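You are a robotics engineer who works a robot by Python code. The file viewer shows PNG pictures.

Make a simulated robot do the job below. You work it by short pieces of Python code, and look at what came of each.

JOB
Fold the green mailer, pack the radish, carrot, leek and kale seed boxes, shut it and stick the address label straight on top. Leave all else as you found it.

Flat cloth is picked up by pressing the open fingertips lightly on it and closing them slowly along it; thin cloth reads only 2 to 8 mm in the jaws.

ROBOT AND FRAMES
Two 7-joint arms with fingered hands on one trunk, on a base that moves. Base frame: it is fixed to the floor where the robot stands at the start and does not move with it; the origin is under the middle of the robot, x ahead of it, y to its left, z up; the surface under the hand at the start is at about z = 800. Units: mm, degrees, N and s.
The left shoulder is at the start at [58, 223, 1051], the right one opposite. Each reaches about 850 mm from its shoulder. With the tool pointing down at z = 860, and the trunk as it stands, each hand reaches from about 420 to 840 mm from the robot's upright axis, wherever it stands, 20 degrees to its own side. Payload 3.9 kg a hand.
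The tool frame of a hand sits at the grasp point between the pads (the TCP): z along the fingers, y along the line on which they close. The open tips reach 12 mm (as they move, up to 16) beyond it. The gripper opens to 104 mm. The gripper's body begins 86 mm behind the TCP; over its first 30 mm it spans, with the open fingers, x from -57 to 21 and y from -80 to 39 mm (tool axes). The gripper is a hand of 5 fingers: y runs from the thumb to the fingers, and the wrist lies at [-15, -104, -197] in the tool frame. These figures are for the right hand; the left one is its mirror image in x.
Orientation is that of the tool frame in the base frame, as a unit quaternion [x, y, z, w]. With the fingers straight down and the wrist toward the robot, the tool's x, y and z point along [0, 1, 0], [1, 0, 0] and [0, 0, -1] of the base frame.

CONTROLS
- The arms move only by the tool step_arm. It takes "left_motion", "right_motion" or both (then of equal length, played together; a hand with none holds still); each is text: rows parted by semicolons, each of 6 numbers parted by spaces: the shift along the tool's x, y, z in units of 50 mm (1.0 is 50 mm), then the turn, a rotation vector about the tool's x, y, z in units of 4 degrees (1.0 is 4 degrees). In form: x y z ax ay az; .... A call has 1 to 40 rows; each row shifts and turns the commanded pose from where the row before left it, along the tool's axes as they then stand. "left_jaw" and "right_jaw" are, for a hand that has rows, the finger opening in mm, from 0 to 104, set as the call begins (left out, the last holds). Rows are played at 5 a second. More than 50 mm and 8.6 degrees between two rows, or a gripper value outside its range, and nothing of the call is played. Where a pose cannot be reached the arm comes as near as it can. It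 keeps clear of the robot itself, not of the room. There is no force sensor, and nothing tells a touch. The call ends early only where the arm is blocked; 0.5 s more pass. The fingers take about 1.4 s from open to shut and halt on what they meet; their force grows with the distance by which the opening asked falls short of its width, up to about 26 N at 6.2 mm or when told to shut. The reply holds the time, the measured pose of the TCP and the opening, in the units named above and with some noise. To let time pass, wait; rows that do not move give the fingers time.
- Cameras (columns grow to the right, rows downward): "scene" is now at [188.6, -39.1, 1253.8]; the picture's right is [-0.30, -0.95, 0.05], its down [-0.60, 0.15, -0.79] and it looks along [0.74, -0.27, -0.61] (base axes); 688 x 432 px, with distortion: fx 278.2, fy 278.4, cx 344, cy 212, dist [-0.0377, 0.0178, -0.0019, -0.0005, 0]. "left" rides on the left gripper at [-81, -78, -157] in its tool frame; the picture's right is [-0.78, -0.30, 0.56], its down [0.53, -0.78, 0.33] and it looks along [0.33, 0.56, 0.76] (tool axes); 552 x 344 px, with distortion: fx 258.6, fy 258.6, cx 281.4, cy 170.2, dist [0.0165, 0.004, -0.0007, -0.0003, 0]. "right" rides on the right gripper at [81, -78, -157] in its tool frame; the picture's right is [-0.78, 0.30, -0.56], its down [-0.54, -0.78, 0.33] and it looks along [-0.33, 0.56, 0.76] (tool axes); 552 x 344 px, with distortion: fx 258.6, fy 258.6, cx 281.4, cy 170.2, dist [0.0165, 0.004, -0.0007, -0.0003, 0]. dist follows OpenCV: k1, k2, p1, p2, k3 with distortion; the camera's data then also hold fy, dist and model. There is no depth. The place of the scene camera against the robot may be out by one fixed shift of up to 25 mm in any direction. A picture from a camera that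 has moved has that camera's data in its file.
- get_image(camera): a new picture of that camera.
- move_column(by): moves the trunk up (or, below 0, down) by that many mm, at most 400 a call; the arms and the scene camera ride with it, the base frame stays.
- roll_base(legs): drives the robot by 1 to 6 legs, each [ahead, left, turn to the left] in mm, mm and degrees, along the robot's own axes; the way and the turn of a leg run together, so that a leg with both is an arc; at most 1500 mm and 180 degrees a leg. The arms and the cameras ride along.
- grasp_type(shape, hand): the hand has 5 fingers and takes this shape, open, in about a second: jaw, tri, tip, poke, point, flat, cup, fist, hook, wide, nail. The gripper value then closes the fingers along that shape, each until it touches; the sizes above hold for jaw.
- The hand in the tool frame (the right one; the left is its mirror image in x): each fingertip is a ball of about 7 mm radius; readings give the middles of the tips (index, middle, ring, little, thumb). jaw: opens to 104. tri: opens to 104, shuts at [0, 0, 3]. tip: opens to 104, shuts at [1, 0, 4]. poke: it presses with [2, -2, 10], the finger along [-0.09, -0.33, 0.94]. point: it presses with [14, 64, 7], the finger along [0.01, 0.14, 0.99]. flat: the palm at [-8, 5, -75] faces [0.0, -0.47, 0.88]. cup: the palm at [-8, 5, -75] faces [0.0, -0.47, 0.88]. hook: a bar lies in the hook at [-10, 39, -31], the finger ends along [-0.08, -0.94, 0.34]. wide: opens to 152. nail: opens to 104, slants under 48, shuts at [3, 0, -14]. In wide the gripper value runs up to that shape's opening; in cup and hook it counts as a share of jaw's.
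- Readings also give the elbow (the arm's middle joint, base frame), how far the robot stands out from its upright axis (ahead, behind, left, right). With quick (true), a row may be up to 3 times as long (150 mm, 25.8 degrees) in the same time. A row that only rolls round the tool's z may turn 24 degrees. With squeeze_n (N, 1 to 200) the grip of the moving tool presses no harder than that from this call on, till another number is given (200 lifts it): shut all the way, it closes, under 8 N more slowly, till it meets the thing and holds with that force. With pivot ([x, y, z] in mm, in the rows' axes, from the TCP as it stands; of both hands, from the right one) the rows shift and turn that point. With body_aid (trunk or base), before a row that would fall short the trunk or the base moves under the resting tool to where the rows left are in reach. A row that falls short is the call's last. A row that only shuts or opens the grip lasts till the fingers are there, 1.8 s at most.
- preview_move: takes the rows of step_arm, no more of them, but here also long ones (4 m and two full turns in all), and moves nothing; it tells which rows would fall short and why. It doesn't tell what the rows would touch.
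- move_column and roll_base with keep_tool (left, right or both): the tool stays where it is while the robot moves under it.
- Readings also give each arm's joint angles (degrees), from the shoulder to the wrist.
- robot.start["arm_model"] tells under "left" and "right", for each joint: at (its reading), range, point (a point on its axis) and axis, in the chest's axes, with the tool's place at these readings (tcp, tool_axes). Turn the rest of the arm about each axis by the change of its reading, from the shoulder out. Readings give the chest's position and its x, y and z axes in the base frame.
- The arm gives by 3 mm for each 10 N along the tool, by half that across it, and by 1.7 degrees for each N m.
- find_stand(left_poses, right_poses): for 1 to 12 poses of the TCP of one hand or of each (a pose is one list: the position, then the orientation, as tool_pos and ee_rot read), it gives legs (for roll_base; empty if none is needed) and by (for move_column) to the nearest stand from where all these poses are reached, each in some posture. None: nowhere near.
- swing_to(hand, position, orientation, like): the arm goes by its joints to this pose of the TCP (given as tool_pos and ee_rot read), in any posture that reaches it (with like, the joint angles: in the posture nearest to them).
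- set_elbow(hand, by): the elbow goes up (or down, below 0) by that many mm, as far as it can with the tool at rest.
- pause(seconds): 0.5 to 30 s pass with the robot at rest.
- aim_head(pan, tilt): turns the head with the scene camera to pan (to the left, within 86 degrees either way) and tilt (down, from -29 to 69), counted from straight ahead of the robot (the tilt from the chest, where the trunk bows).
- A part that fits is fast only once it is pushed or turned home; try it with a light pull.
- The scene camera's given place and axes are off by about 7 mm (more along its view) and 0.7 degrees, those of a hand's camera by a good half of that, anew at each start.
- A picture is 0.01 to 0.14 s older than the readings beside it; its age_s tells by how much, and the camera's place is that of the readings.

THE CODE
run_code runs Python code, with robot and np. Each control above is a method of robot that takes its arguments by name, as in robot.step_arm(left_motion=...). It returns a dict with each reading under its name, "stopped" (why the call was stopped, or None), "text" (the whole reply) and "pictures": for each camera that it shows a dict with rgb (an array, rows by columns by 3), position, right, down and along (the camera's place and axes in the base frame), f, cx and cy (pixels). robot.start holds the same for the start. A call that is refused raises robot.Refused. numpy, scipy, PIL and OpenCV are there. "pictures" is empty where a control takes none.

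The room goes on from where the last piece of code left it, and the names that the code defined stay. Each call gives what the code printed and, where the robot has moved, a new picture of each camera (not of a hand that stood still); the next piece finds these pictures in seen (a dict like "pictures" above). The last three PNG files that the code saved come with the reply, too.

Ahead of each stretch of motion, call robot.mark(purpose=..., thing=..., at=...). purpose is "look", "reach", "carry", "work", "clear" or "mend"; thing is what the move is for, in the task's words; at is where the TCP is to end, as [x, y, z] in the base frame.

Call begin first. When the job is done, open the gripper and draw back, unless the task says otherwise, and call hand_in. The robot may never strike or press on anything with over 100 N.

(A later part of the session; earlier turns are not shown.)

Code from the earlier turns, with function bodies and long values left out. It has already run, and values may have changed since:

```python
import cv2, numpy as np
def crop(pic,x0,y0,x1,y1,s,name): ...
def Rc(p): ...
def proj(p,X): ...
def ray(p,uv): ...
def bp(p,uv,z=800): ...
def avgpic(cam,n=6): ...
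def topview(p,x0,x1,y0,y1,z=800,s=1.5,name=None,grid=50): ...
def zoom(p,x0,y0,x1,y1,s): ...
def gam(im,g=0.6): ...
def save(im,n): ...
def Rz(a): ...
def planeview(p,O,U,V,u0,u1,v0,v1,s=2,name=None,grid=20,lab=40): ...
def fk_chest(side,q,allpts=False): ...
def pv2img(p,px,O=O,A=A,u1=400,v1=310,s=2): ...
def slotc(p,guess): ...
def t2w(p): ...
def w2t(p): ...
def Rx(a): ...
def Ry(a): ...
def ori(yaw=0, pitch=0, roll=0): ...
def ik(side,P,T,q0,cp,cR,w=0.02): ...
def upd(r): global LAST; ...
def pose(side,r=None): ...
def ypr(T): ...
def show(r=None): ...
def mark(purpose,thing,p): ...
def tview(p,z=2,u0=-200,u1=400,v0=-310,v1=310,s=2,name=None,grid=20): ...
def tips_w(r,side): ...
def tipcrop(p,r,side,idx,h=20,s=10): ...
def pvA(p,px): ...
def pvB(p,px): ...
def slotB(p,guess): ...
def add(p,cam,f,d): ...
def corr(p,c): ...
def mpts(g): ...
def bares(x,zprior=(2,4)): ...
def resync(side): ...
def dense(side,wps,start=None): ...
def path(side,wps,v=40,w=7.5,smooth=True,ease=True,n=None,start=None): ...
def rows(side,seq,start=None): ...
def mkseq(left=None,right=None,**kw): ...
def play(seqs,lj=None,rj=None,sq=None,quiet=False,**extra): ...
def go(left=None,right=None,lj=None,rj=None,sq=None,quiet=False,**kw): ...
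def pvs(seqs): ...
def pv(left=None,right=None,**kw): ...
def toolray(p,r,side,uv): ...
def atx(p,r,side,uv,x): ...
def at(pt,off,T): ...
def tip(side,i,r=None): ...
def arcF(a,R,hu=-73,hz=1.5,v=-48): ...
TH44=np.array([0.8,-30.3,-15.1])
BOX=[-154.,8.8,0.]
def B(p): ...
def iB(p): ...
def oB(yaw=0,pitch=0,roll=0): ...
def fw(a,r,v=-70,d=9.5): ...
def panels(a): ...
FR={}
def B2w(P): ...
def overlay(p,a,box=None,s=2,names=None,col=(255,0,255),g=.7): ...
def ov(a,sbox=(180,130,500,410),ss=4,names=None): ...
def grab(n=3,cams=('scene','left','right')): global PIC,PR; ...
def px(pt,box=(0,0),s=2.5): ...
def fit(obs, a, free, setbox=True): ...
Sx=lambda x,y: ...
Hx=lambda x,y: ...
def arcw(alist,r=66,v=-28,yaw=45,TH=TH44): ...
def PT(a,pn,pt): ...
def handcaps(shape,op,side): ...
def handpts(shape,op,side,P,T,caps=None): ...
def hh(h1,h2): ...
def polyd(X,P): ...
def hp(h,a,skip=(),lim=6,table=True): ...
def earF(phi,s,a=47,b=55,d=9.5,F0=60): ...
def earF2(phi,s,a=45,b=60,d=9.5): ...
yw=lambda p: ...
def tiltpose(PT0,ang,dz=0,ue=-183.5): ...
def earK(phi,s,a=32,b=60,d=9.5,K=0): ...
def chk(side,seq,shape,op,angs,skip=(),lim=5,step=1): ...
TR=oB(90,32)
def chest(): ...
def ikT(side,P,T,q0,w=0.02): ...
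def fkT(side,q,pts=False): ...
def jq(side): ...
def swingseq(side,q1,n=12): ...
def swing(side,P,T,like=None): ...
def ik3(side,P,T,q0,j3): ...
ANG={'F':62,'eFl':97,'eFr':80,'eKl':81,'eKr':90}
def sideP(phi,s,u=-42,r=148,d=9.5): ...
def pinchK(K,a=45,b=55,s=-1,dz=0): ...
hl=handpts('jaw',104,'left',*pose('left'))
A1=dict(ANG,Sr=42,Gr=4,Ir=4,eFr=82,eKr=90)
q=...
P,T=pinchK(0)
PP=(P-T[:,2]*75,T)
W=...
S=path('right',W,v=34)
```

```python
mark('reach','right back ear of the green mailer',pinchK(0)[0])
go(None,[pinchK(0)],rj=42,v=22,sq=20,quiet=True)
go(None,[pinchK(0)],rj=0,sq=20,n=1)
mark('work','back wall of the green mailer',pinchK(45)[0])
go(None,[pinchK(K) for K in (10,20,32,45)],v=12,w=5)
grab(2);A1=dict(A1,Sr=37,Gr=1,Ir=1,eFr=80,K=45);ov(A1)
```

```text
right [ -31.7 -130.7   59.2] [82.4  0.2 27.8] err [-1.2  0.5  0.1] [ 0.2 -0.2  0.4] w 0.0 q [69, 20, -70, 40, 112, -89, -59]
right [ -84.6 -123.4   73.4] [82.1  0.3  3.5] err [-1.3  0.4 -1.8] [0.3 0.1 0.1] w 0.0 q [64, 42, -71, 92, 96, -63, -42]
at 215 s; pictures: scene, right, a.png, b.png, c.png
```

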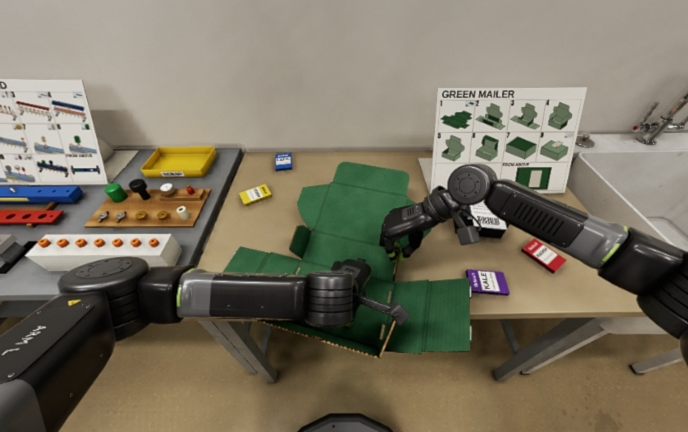

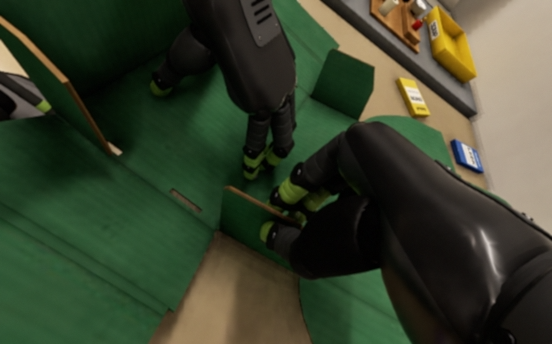

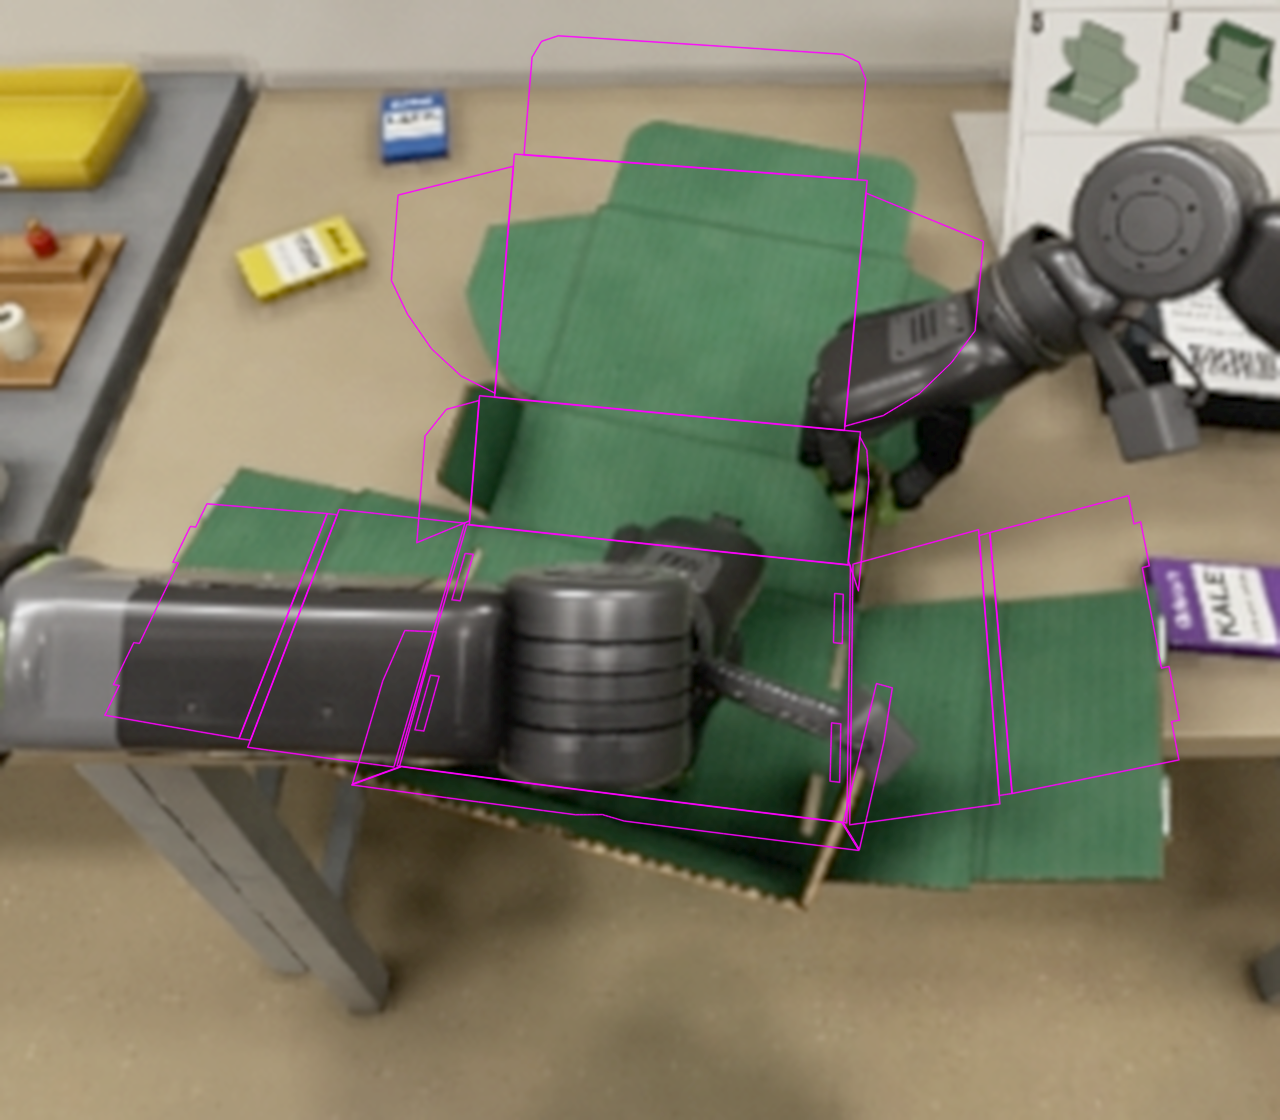

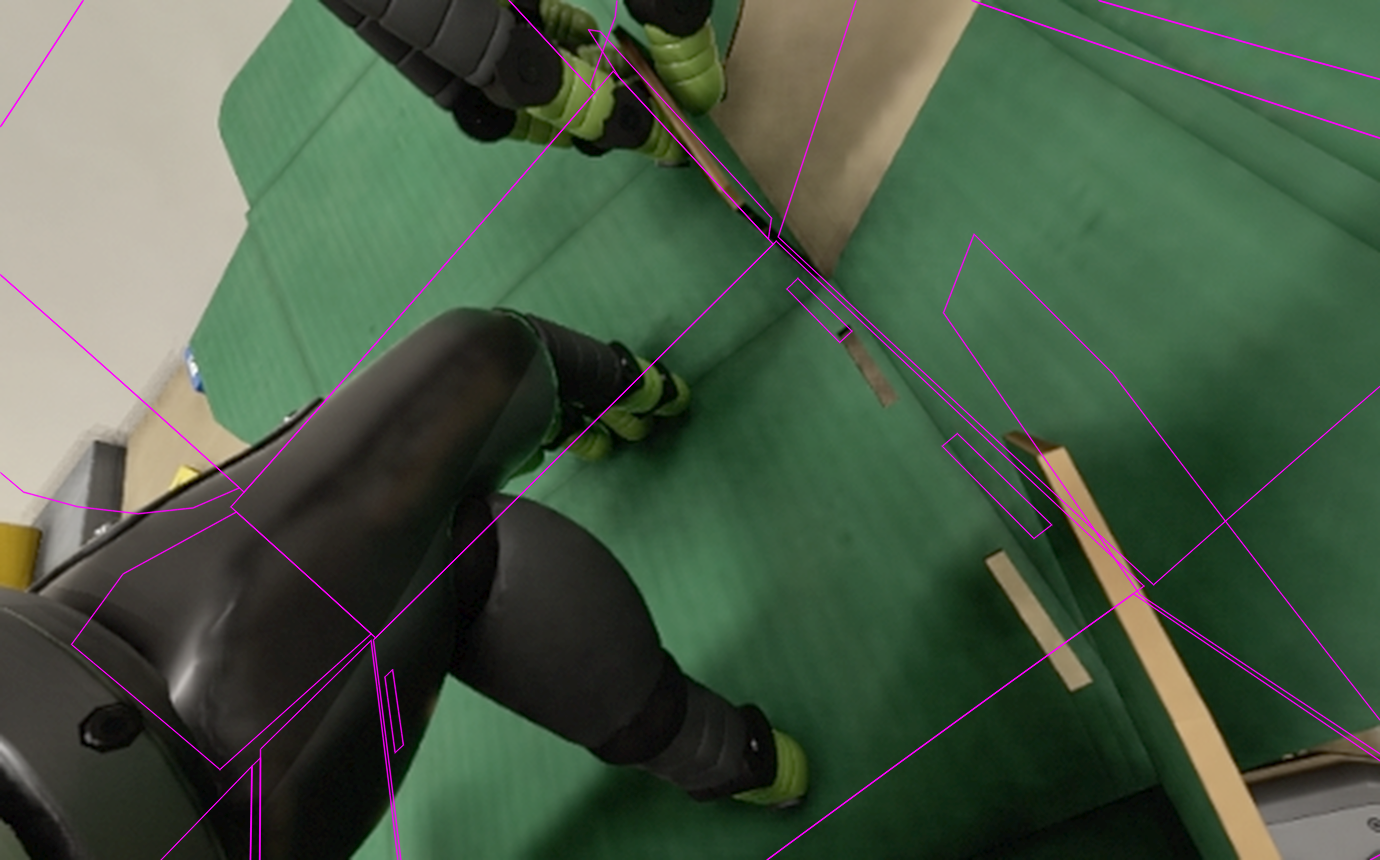

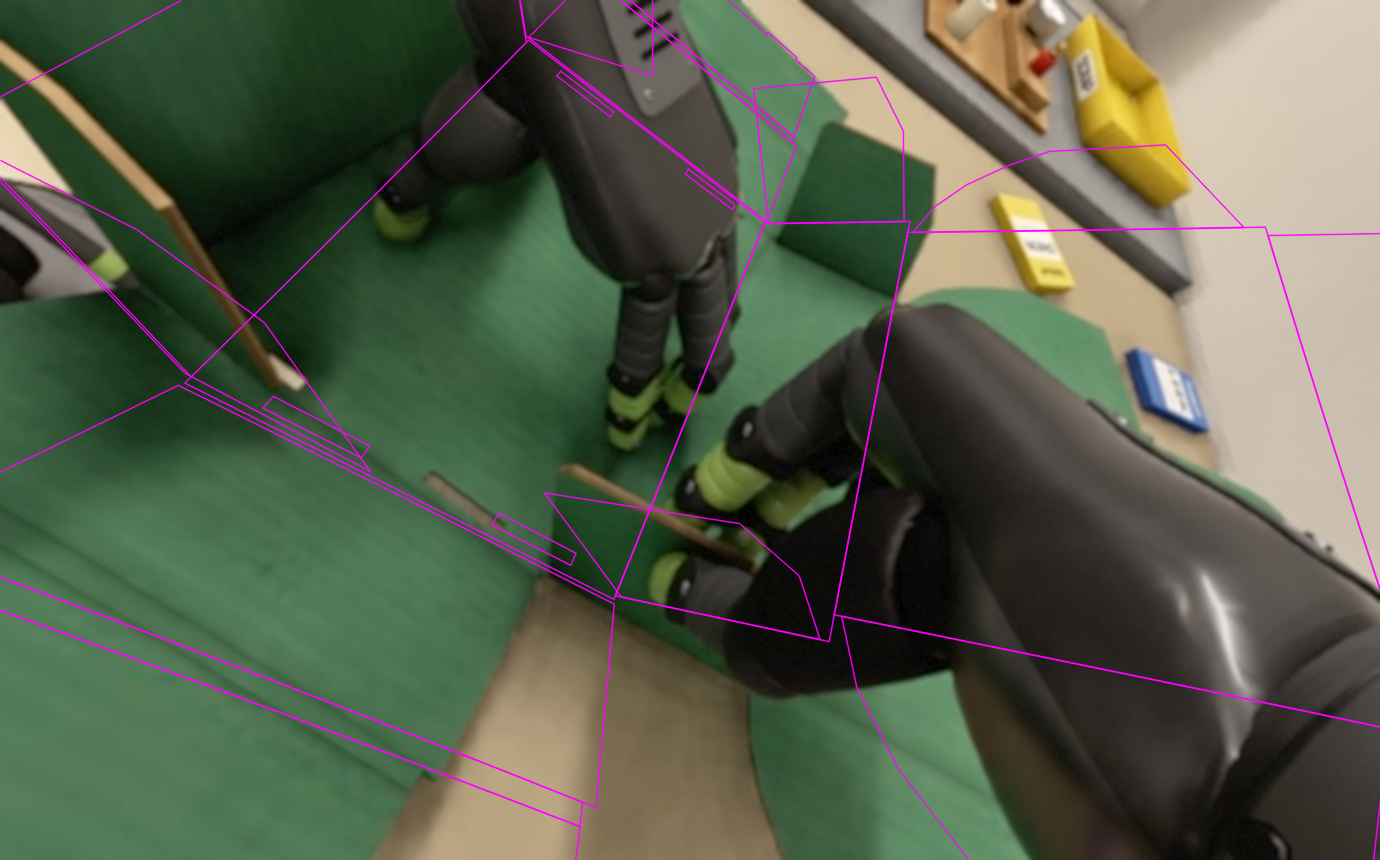

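```python
obs=[('scene','Il',(70.6,285.5),Sx(240,468)),('scene','Ir',(70.6,-285.5),Sx(1145,589)),('scene','Ir',(-70.6,-285.5),Sx(1163,878)),('scene','Sr',(-77.3,-200.5),Sx(969,888)),('scene','F',(-157,-115.4),Sx(806,906)),('scene','L',(306.5,107),Sx(602,207)),('scene','L',(306.5,-107),Sx(909,257)),
('left','base',(40,-111.5),Hx(869,368)),('left','base',(-40,-111.5),Hx(1038,620)),('left','base',(76.5,-118),Hx(828,277)),('right','base',(40,-111.5),Hx(465,500)),('right','base',(76.5,-118),Hx(543,578)),('right','eKr',(79,-186),Hx(566,466))]
A1=fit(obs,dict(A1,K=20),['u','v','a','K','Sr','F','eKr']);ov(A1);print(BOX)
for s in('left','right'):
    for i in (0,1,2,4): print(s,i,iB(tip(s,i)).round(1))
panels(A1);R,t=FR['eKr'];print('pinch on ear',(R.T@(iB(pose('right')[0]+pose('right')[1]@[0,0,3])-t)).round(1))
```

```text
{'u': -147.1, 'v': 8.5, 'a': -16.5, 'K': 19.1, 'Sr': 33.9, 'F': 63.3, 'eKr': 94.4} res [-1.1 -0.2  2.3 -0.1 -0.7  0.1 -0.6 -0.1 -1.  -0.2 -1.1  0.7 -1.   2.2 -0.7 -1.8 -0.9 -4.6  1.4 -0.8 -0.7 -0.5 -2.4 -1.9 -0.7 -0.5]
[-147.13804804167313, 8.517712520694829, -16.479365288748426]
left 0 [ 69.  -52.1  12.6]
left 1 [ 70.  -34.6  11.6]
left 2 [ 71.3 -17.9  16.1]
left 4 [-48.1 -40.2  12.2]
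right 0 [  94.3 -106.3   69.7]
right 1 [ 107.  -105.    70.4]
right 2 [ 123.4 -104.7   72.3]
right 4 [  99.2 -117.8   71.1]
pinch on ear [ 118.6 -175.3    3.3]
at 215 s; pictures: a.png, b.png, c.png
```

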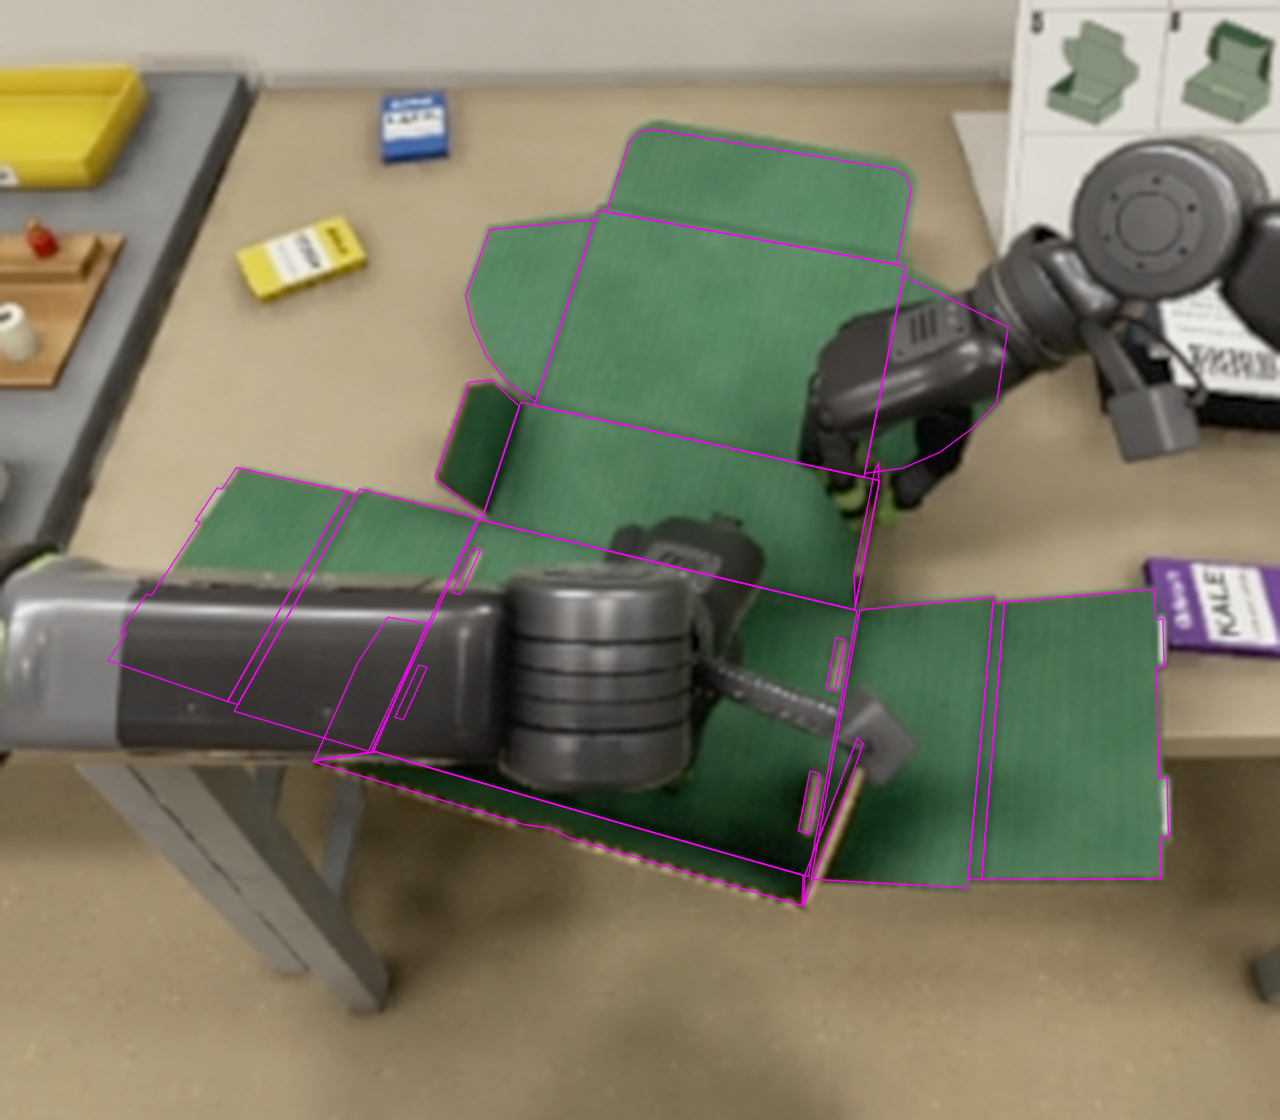

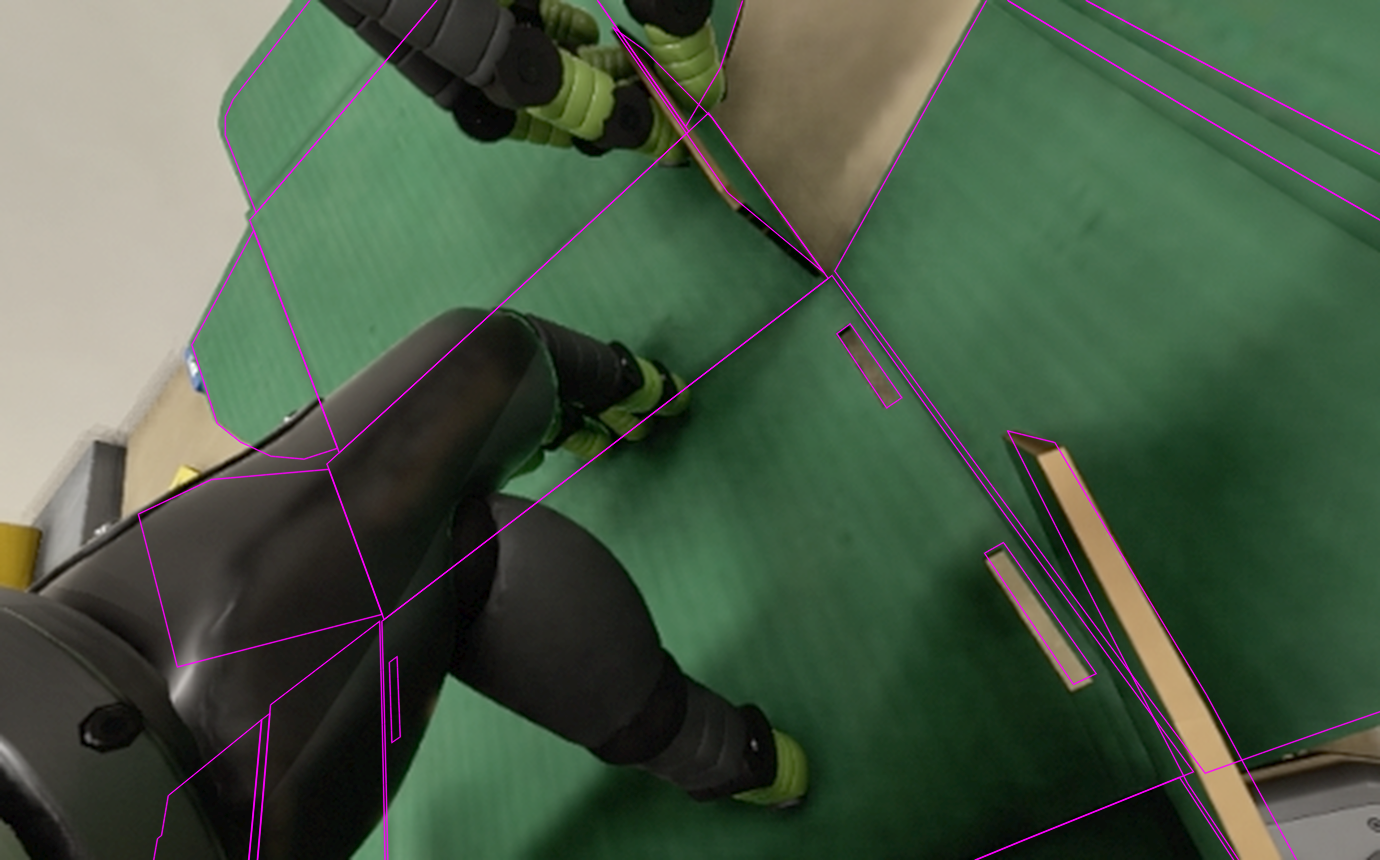

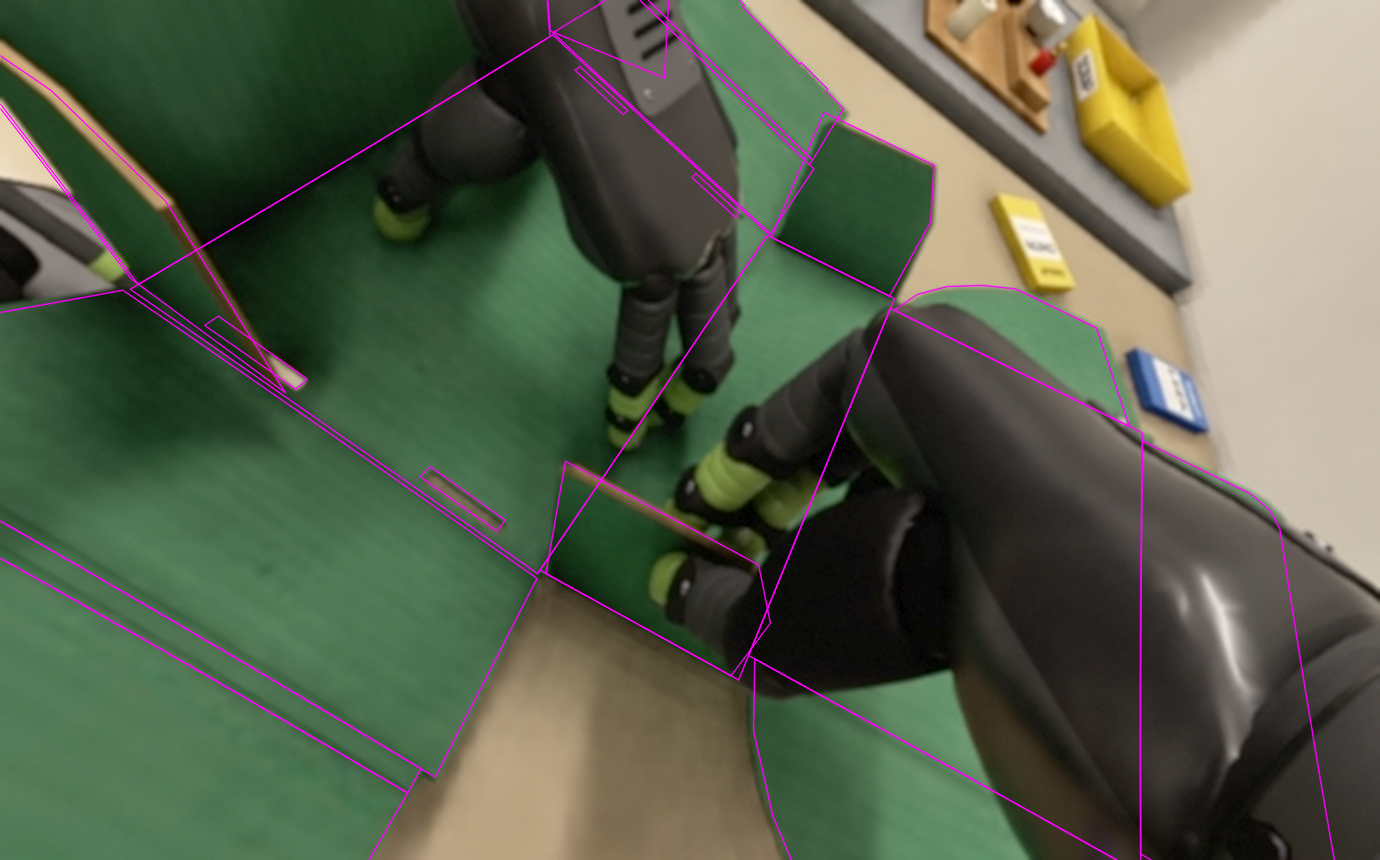

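```python
def pinch2(K,roll,a=42,b=59,dz=0,v=-116.3):
    k=np.radians(K);P=B([76.5+a*np.cos(k)-b*np.sin(k),v,1.5+a*np.sin(k)+b*np.cos(k)+dz]);return at(P,[0,0,3],oB(90,0,roll))
hl=handpts('jaw',104,'left',*pose('left'));q=jq('right')
sk=[(f,'eKr') for f in ('idxT','thT','midT','ringT','litT','idx','mid','ring','lit','th')]
for K,r in ((19,3.5),(30,-9),(45,-25),(57,-37),(65,-45),(70,-32),(80,-25),(90,-18),(90,-25),(90,-32)):
    P,T=pinch2(K,r);h=handpts('jaw',3,'right',P,T);a=dict(A1,K=K,eKr=90)
    q,e=ik3('right',P,T,q,-70)
    print(K,r,iB(P).round(),hp(h,a,lim=14,skip=sk),hh(hl,h),hp(hl,a,lim=6,table=False,skip=[(f,'base') for f in ('idxT','thT','midT','ringT')]),q.round(),round(e,1))
```

```text
19 3.5 [  97. -116.   74.] {} (45, 'idx', 'idx') {('idxT', 'K'): 4, ('midT', 'K'): 4} [ 62.  45. -70.  96.  91. -59. -31.] 0.0
30 -9 [  83. -116.   77.] {} (29, 'palm', 'idx') {('idxT', 'K'): 4, ('midT', 'K'): 4} [ 59.  49. -70. 110.  73. -54. -22.] 0.0
45 -25 [  63. -116.   76.] {} (12, 'palm', 'idx') {('idxT', 'K'): 4, ('midT', 'K'): 3, ('ringT', 'K'): 5} [ 52.  51. -70. 123.  44. -53.  -9.] 0.0
57 -37 [  48. -116.   71.] {} (9, 'palm', 'idx') {('idxT', 'K'): 3, ('midT', 'K'): 2, ('ringT', 'K'): 4} [ 43.  51. -70. 130.  21. -55.  -4.] 0.0
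65 -45 [  39. -116.   67.] {} (5, 'cam', 'flange') {('idxT', 'K'): 2, ('midT', 'K'): 1, ('ringT', 'K'): 2} [ 36.  50. -70. 133.   5. -56.  -2.] 0.0
70 -32 [  34. -116.   64.] {} (9, 'palm', 'mid') {('idxT', 'K'): 1, ('midT', 'K'): 1, ('ringT', 'K'): 1, ('litT', 'K'): 5} [ 44.  51. -70. 130.  26. -55.  -3.] 0.0
80 -25 [  24. -116.   56.] {} (9, 'palm', 'ring') {('idxT', 'K'): 0, ('midT', 'K'): -1, ('ringT', 'K'): -1, ('litT', 'K'): 1} [ 45.  51. -70. 128.  35. -54.  -4.] 0.0
90 -18 [  17. -116.   46.] {} (9, 'palm', 'ring') {('idx', 'K'): 3, ('idxT', 'K'): -2, ('mid', 'K'): 2, ('midT', 'K'): -2, ('ring', 'K'): 2, ('ringT', 'K'): -3, ('lit', 'K'): 1, ('litT', 'K'): -4} [ 46.  51. -70. 125.  44. -53.  -7.] 0.0
90 -25 [  16. -116.   46.] {} (9, 'palm', 'ring') {('idx', 'K'): 3, ('idxT', 'K'): -2, ('mid', 'K'): 2, ('midT', 'K'): -2, ('ring', 'K'): 2, ('ringT', 'K'): -3, ('lit', 'K'): 1, ('litT', 'K'): -4} [ 43.  51. -70. 129.  32. -54.  -4.] 0.0
90 -32 [  16. -116.   46.] {} (7, 'cam', 'flange') {('idx', 'K'): 3, ('idxT', 'K'): -2, ('mid', 'K'): 2, ('midT', 'K'): -2, ('ring', 'K'): 2, ('ringT', 'K'): -3, ('lit', 'K'): 1, ('litT', 'K'): -4} [ 39.  50. -70. 131.  21. -56.  -2.] 0.0
at 215 s; pictures: none, as the robot has not moved
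```

```python
W=[pinch2(K,r,v=v,dz=-1) for K,r,v in ((28,-7,-114),(38,-18,-117),(48,-29,-119),(57,-38,-119.5))]
pv(None,W,v=10,w=5)
mark('mend','back wall of the green mailer',W[-1][0])
go(None,W,v=10,w=5)
grab(2);A1=dict(A1,K=55,eKr=88);ov(A1)
```

```text
11 rows: every row is in reach
right fingertips at the last pose, as now bent (base frame): [[460.0, -149.0, 863.0], [470.0, -159.0, 875.0], [476.0, -167.0, 888.0], [483.0, -168.0, 906.0], [455.0, -162.0, 868.0]]
right [-134.5 -120.2   74.4] [ 73.6   0.5 -38.2] err [ 0.5 -0.5  4.2] [ 0.4 -0.4  0. ] w 0.0 q [47, 53, -74, 131, 18, -54, 0]
at 218 s; pictures: scene, right, a.png, b.png, c.png
```

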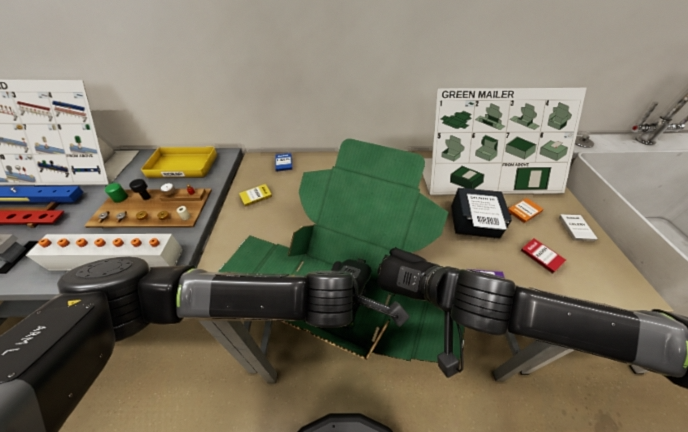

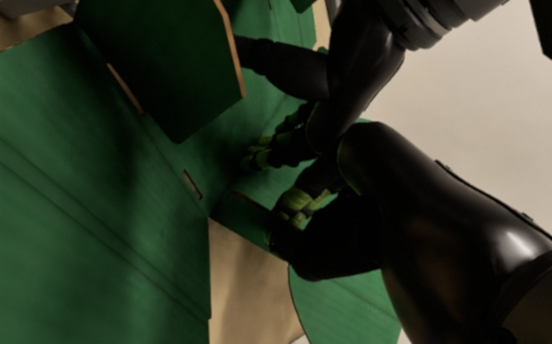

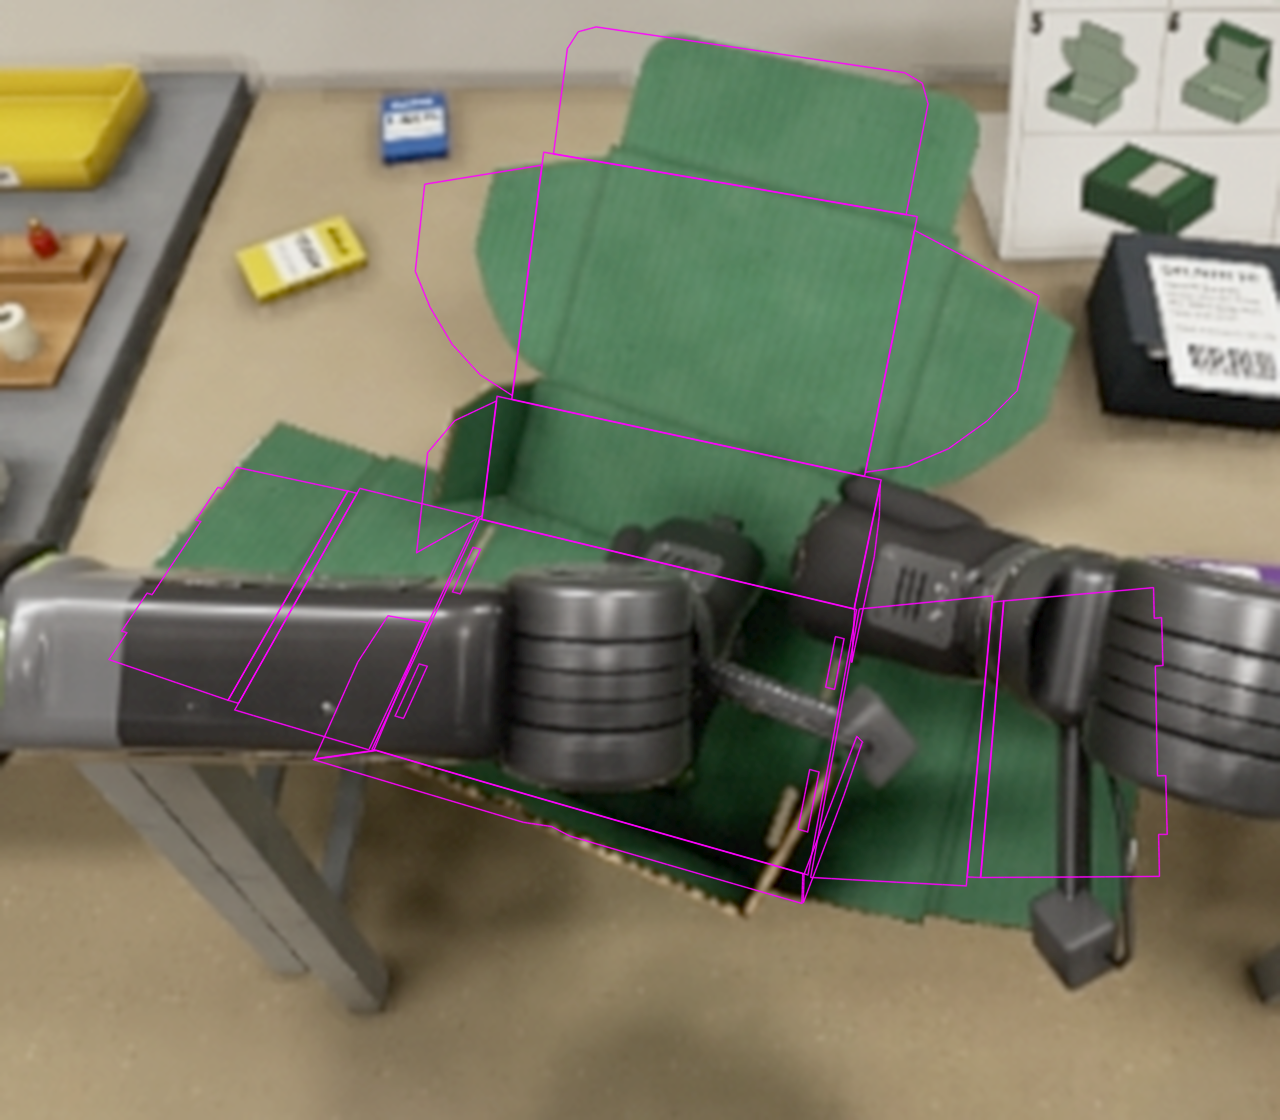

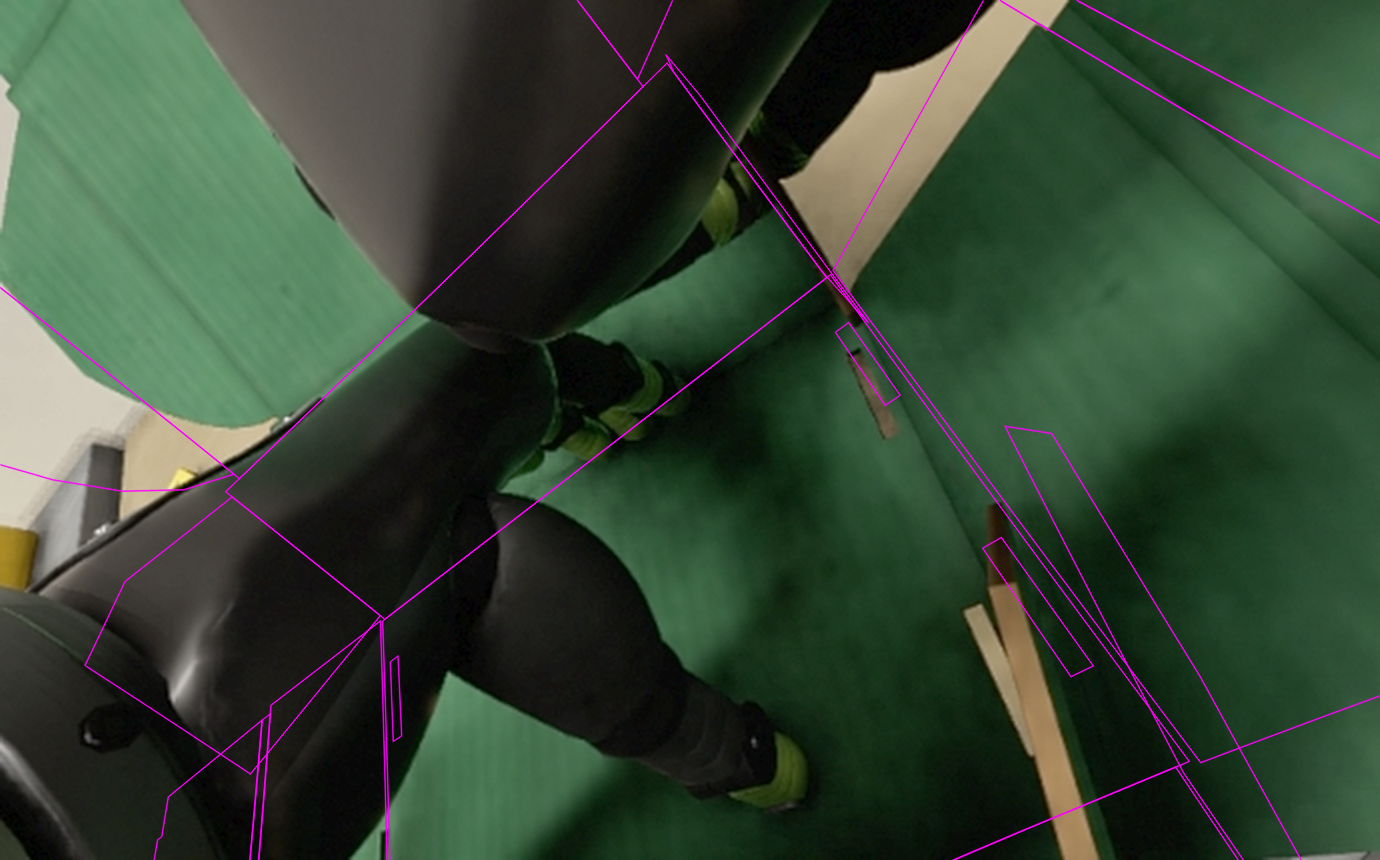

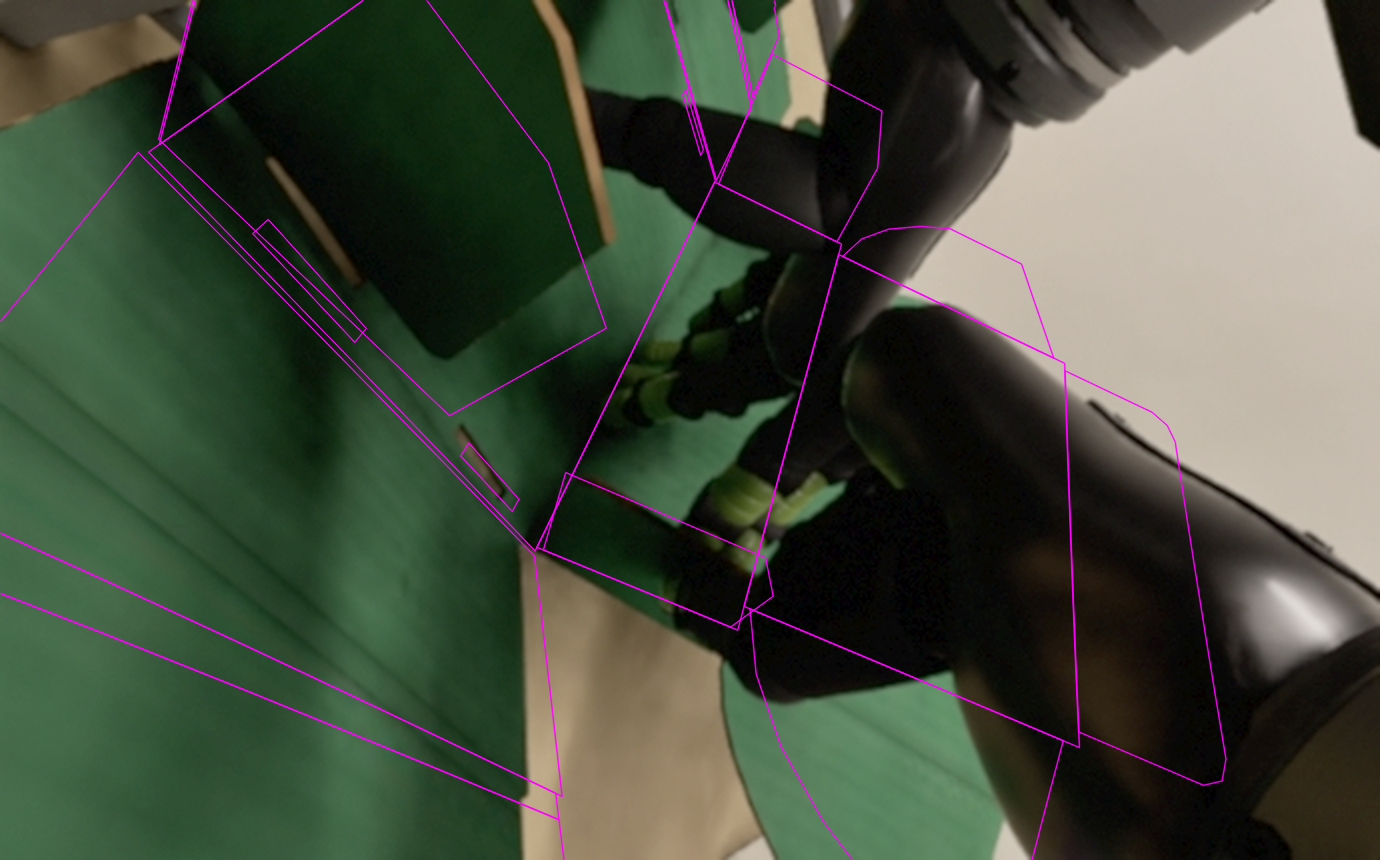

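```python
obs=[('scene','Il',(70.6,285.5),Sx(279,422)),('scene','L',(306.5,107),Sx(612,147)),('scene','L',(306.5,-107),Sx(958,240)),('scene','fr',(276,-178),Sx(1073,329)),('scene','F',(-157,-115.4),Sx(745,914)),('scene','Sr',(-77.3,-200.5),Sx(922,921)),('scene','base',(40,111.5),Sx(482,548)),
('left','base',(40,-111.5),Hx(872,394)),('left','base',(-40,-111.5),Hx(1003,680)),('left','Sr',(77.3,-200.5),Hx(1037,27)),('right','base',(40,-111.5),Hx(482,461)),('right','base',(76.5,-118),Hx(522,540)),('right','Sr',(77.3,-200.5),Hx(527,795)),('left','eKr',(79,-186),Hx(857,322))]
A1=fit(obs,dict(A1,K=48),['u','v','a','K','Sr','F','eKr']);ov(A1);print(BOX)
for s in('left','right'):
    for i in (0,1,2,4): print(s,i,iB(tip(s,i)).round(1))
def onear(a):
    panels(a);R,t=FR['eKr'];x=R.T@(iB(pose('right')[0]+pose('right')[1]@[0,0,3])-t);return np.array([x[0]-76.5,-x[1]-116.5,x[2]]).round(1)
print('pinch on ear',onear(A1));show()
```

```text
{'u': -140.2, 'v': 14.4, 'a': -24.2, 'K': 46.3, 'Sr': 34.4, 'F': 62.5, 'eKr': 85.3} res [-0.9 -0.8 -0.7 -0.6 -0.7 -0.9 -1.5 -1.1 -1.  -0.3 -1.4 -1.  -1.3 -1.4  0.5 -0.6  0.1 -3.2  2.6 -2.8 -1.2 -3.8 -2.  -0.6 -0.3 -5.  -0.1 -0.2]
[-140.20526155949784, 14.37295335365443, -24.23842750455321]
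left 0 [ 70.  -53.1  10.6]
left 1 [ 70.6 -36.3   9.9]
left 2 [ 67.8 -18.9  14.1]
left 4 [-47.7 -56.5  10.6]
right 0 [  60.6 -117.5   69.8]
right 1 [  70.  -115.7   78.9]
right 2 [  81.6 -117.7   92.8]
right 4 [  64.3 -130.4   73.3]
pinch on ear [41.2 59.1  1.2]
left [-151.1  -37.6   12.6] [-19.4   1.1  -0.1] jaw 97.3 q [60, 21, -92, 111, 21, -78, 77] elb [-255.  318.  223.]
right [-134.5 -120.2   74.4] [ 73.6   0.5 -38.2] jaw 0.0 q [47, 53, -74, 131, 18, -54, 0] elb [-368. -477.  243.]
at 218 s; pictures: a.png, b.png, c.png
```

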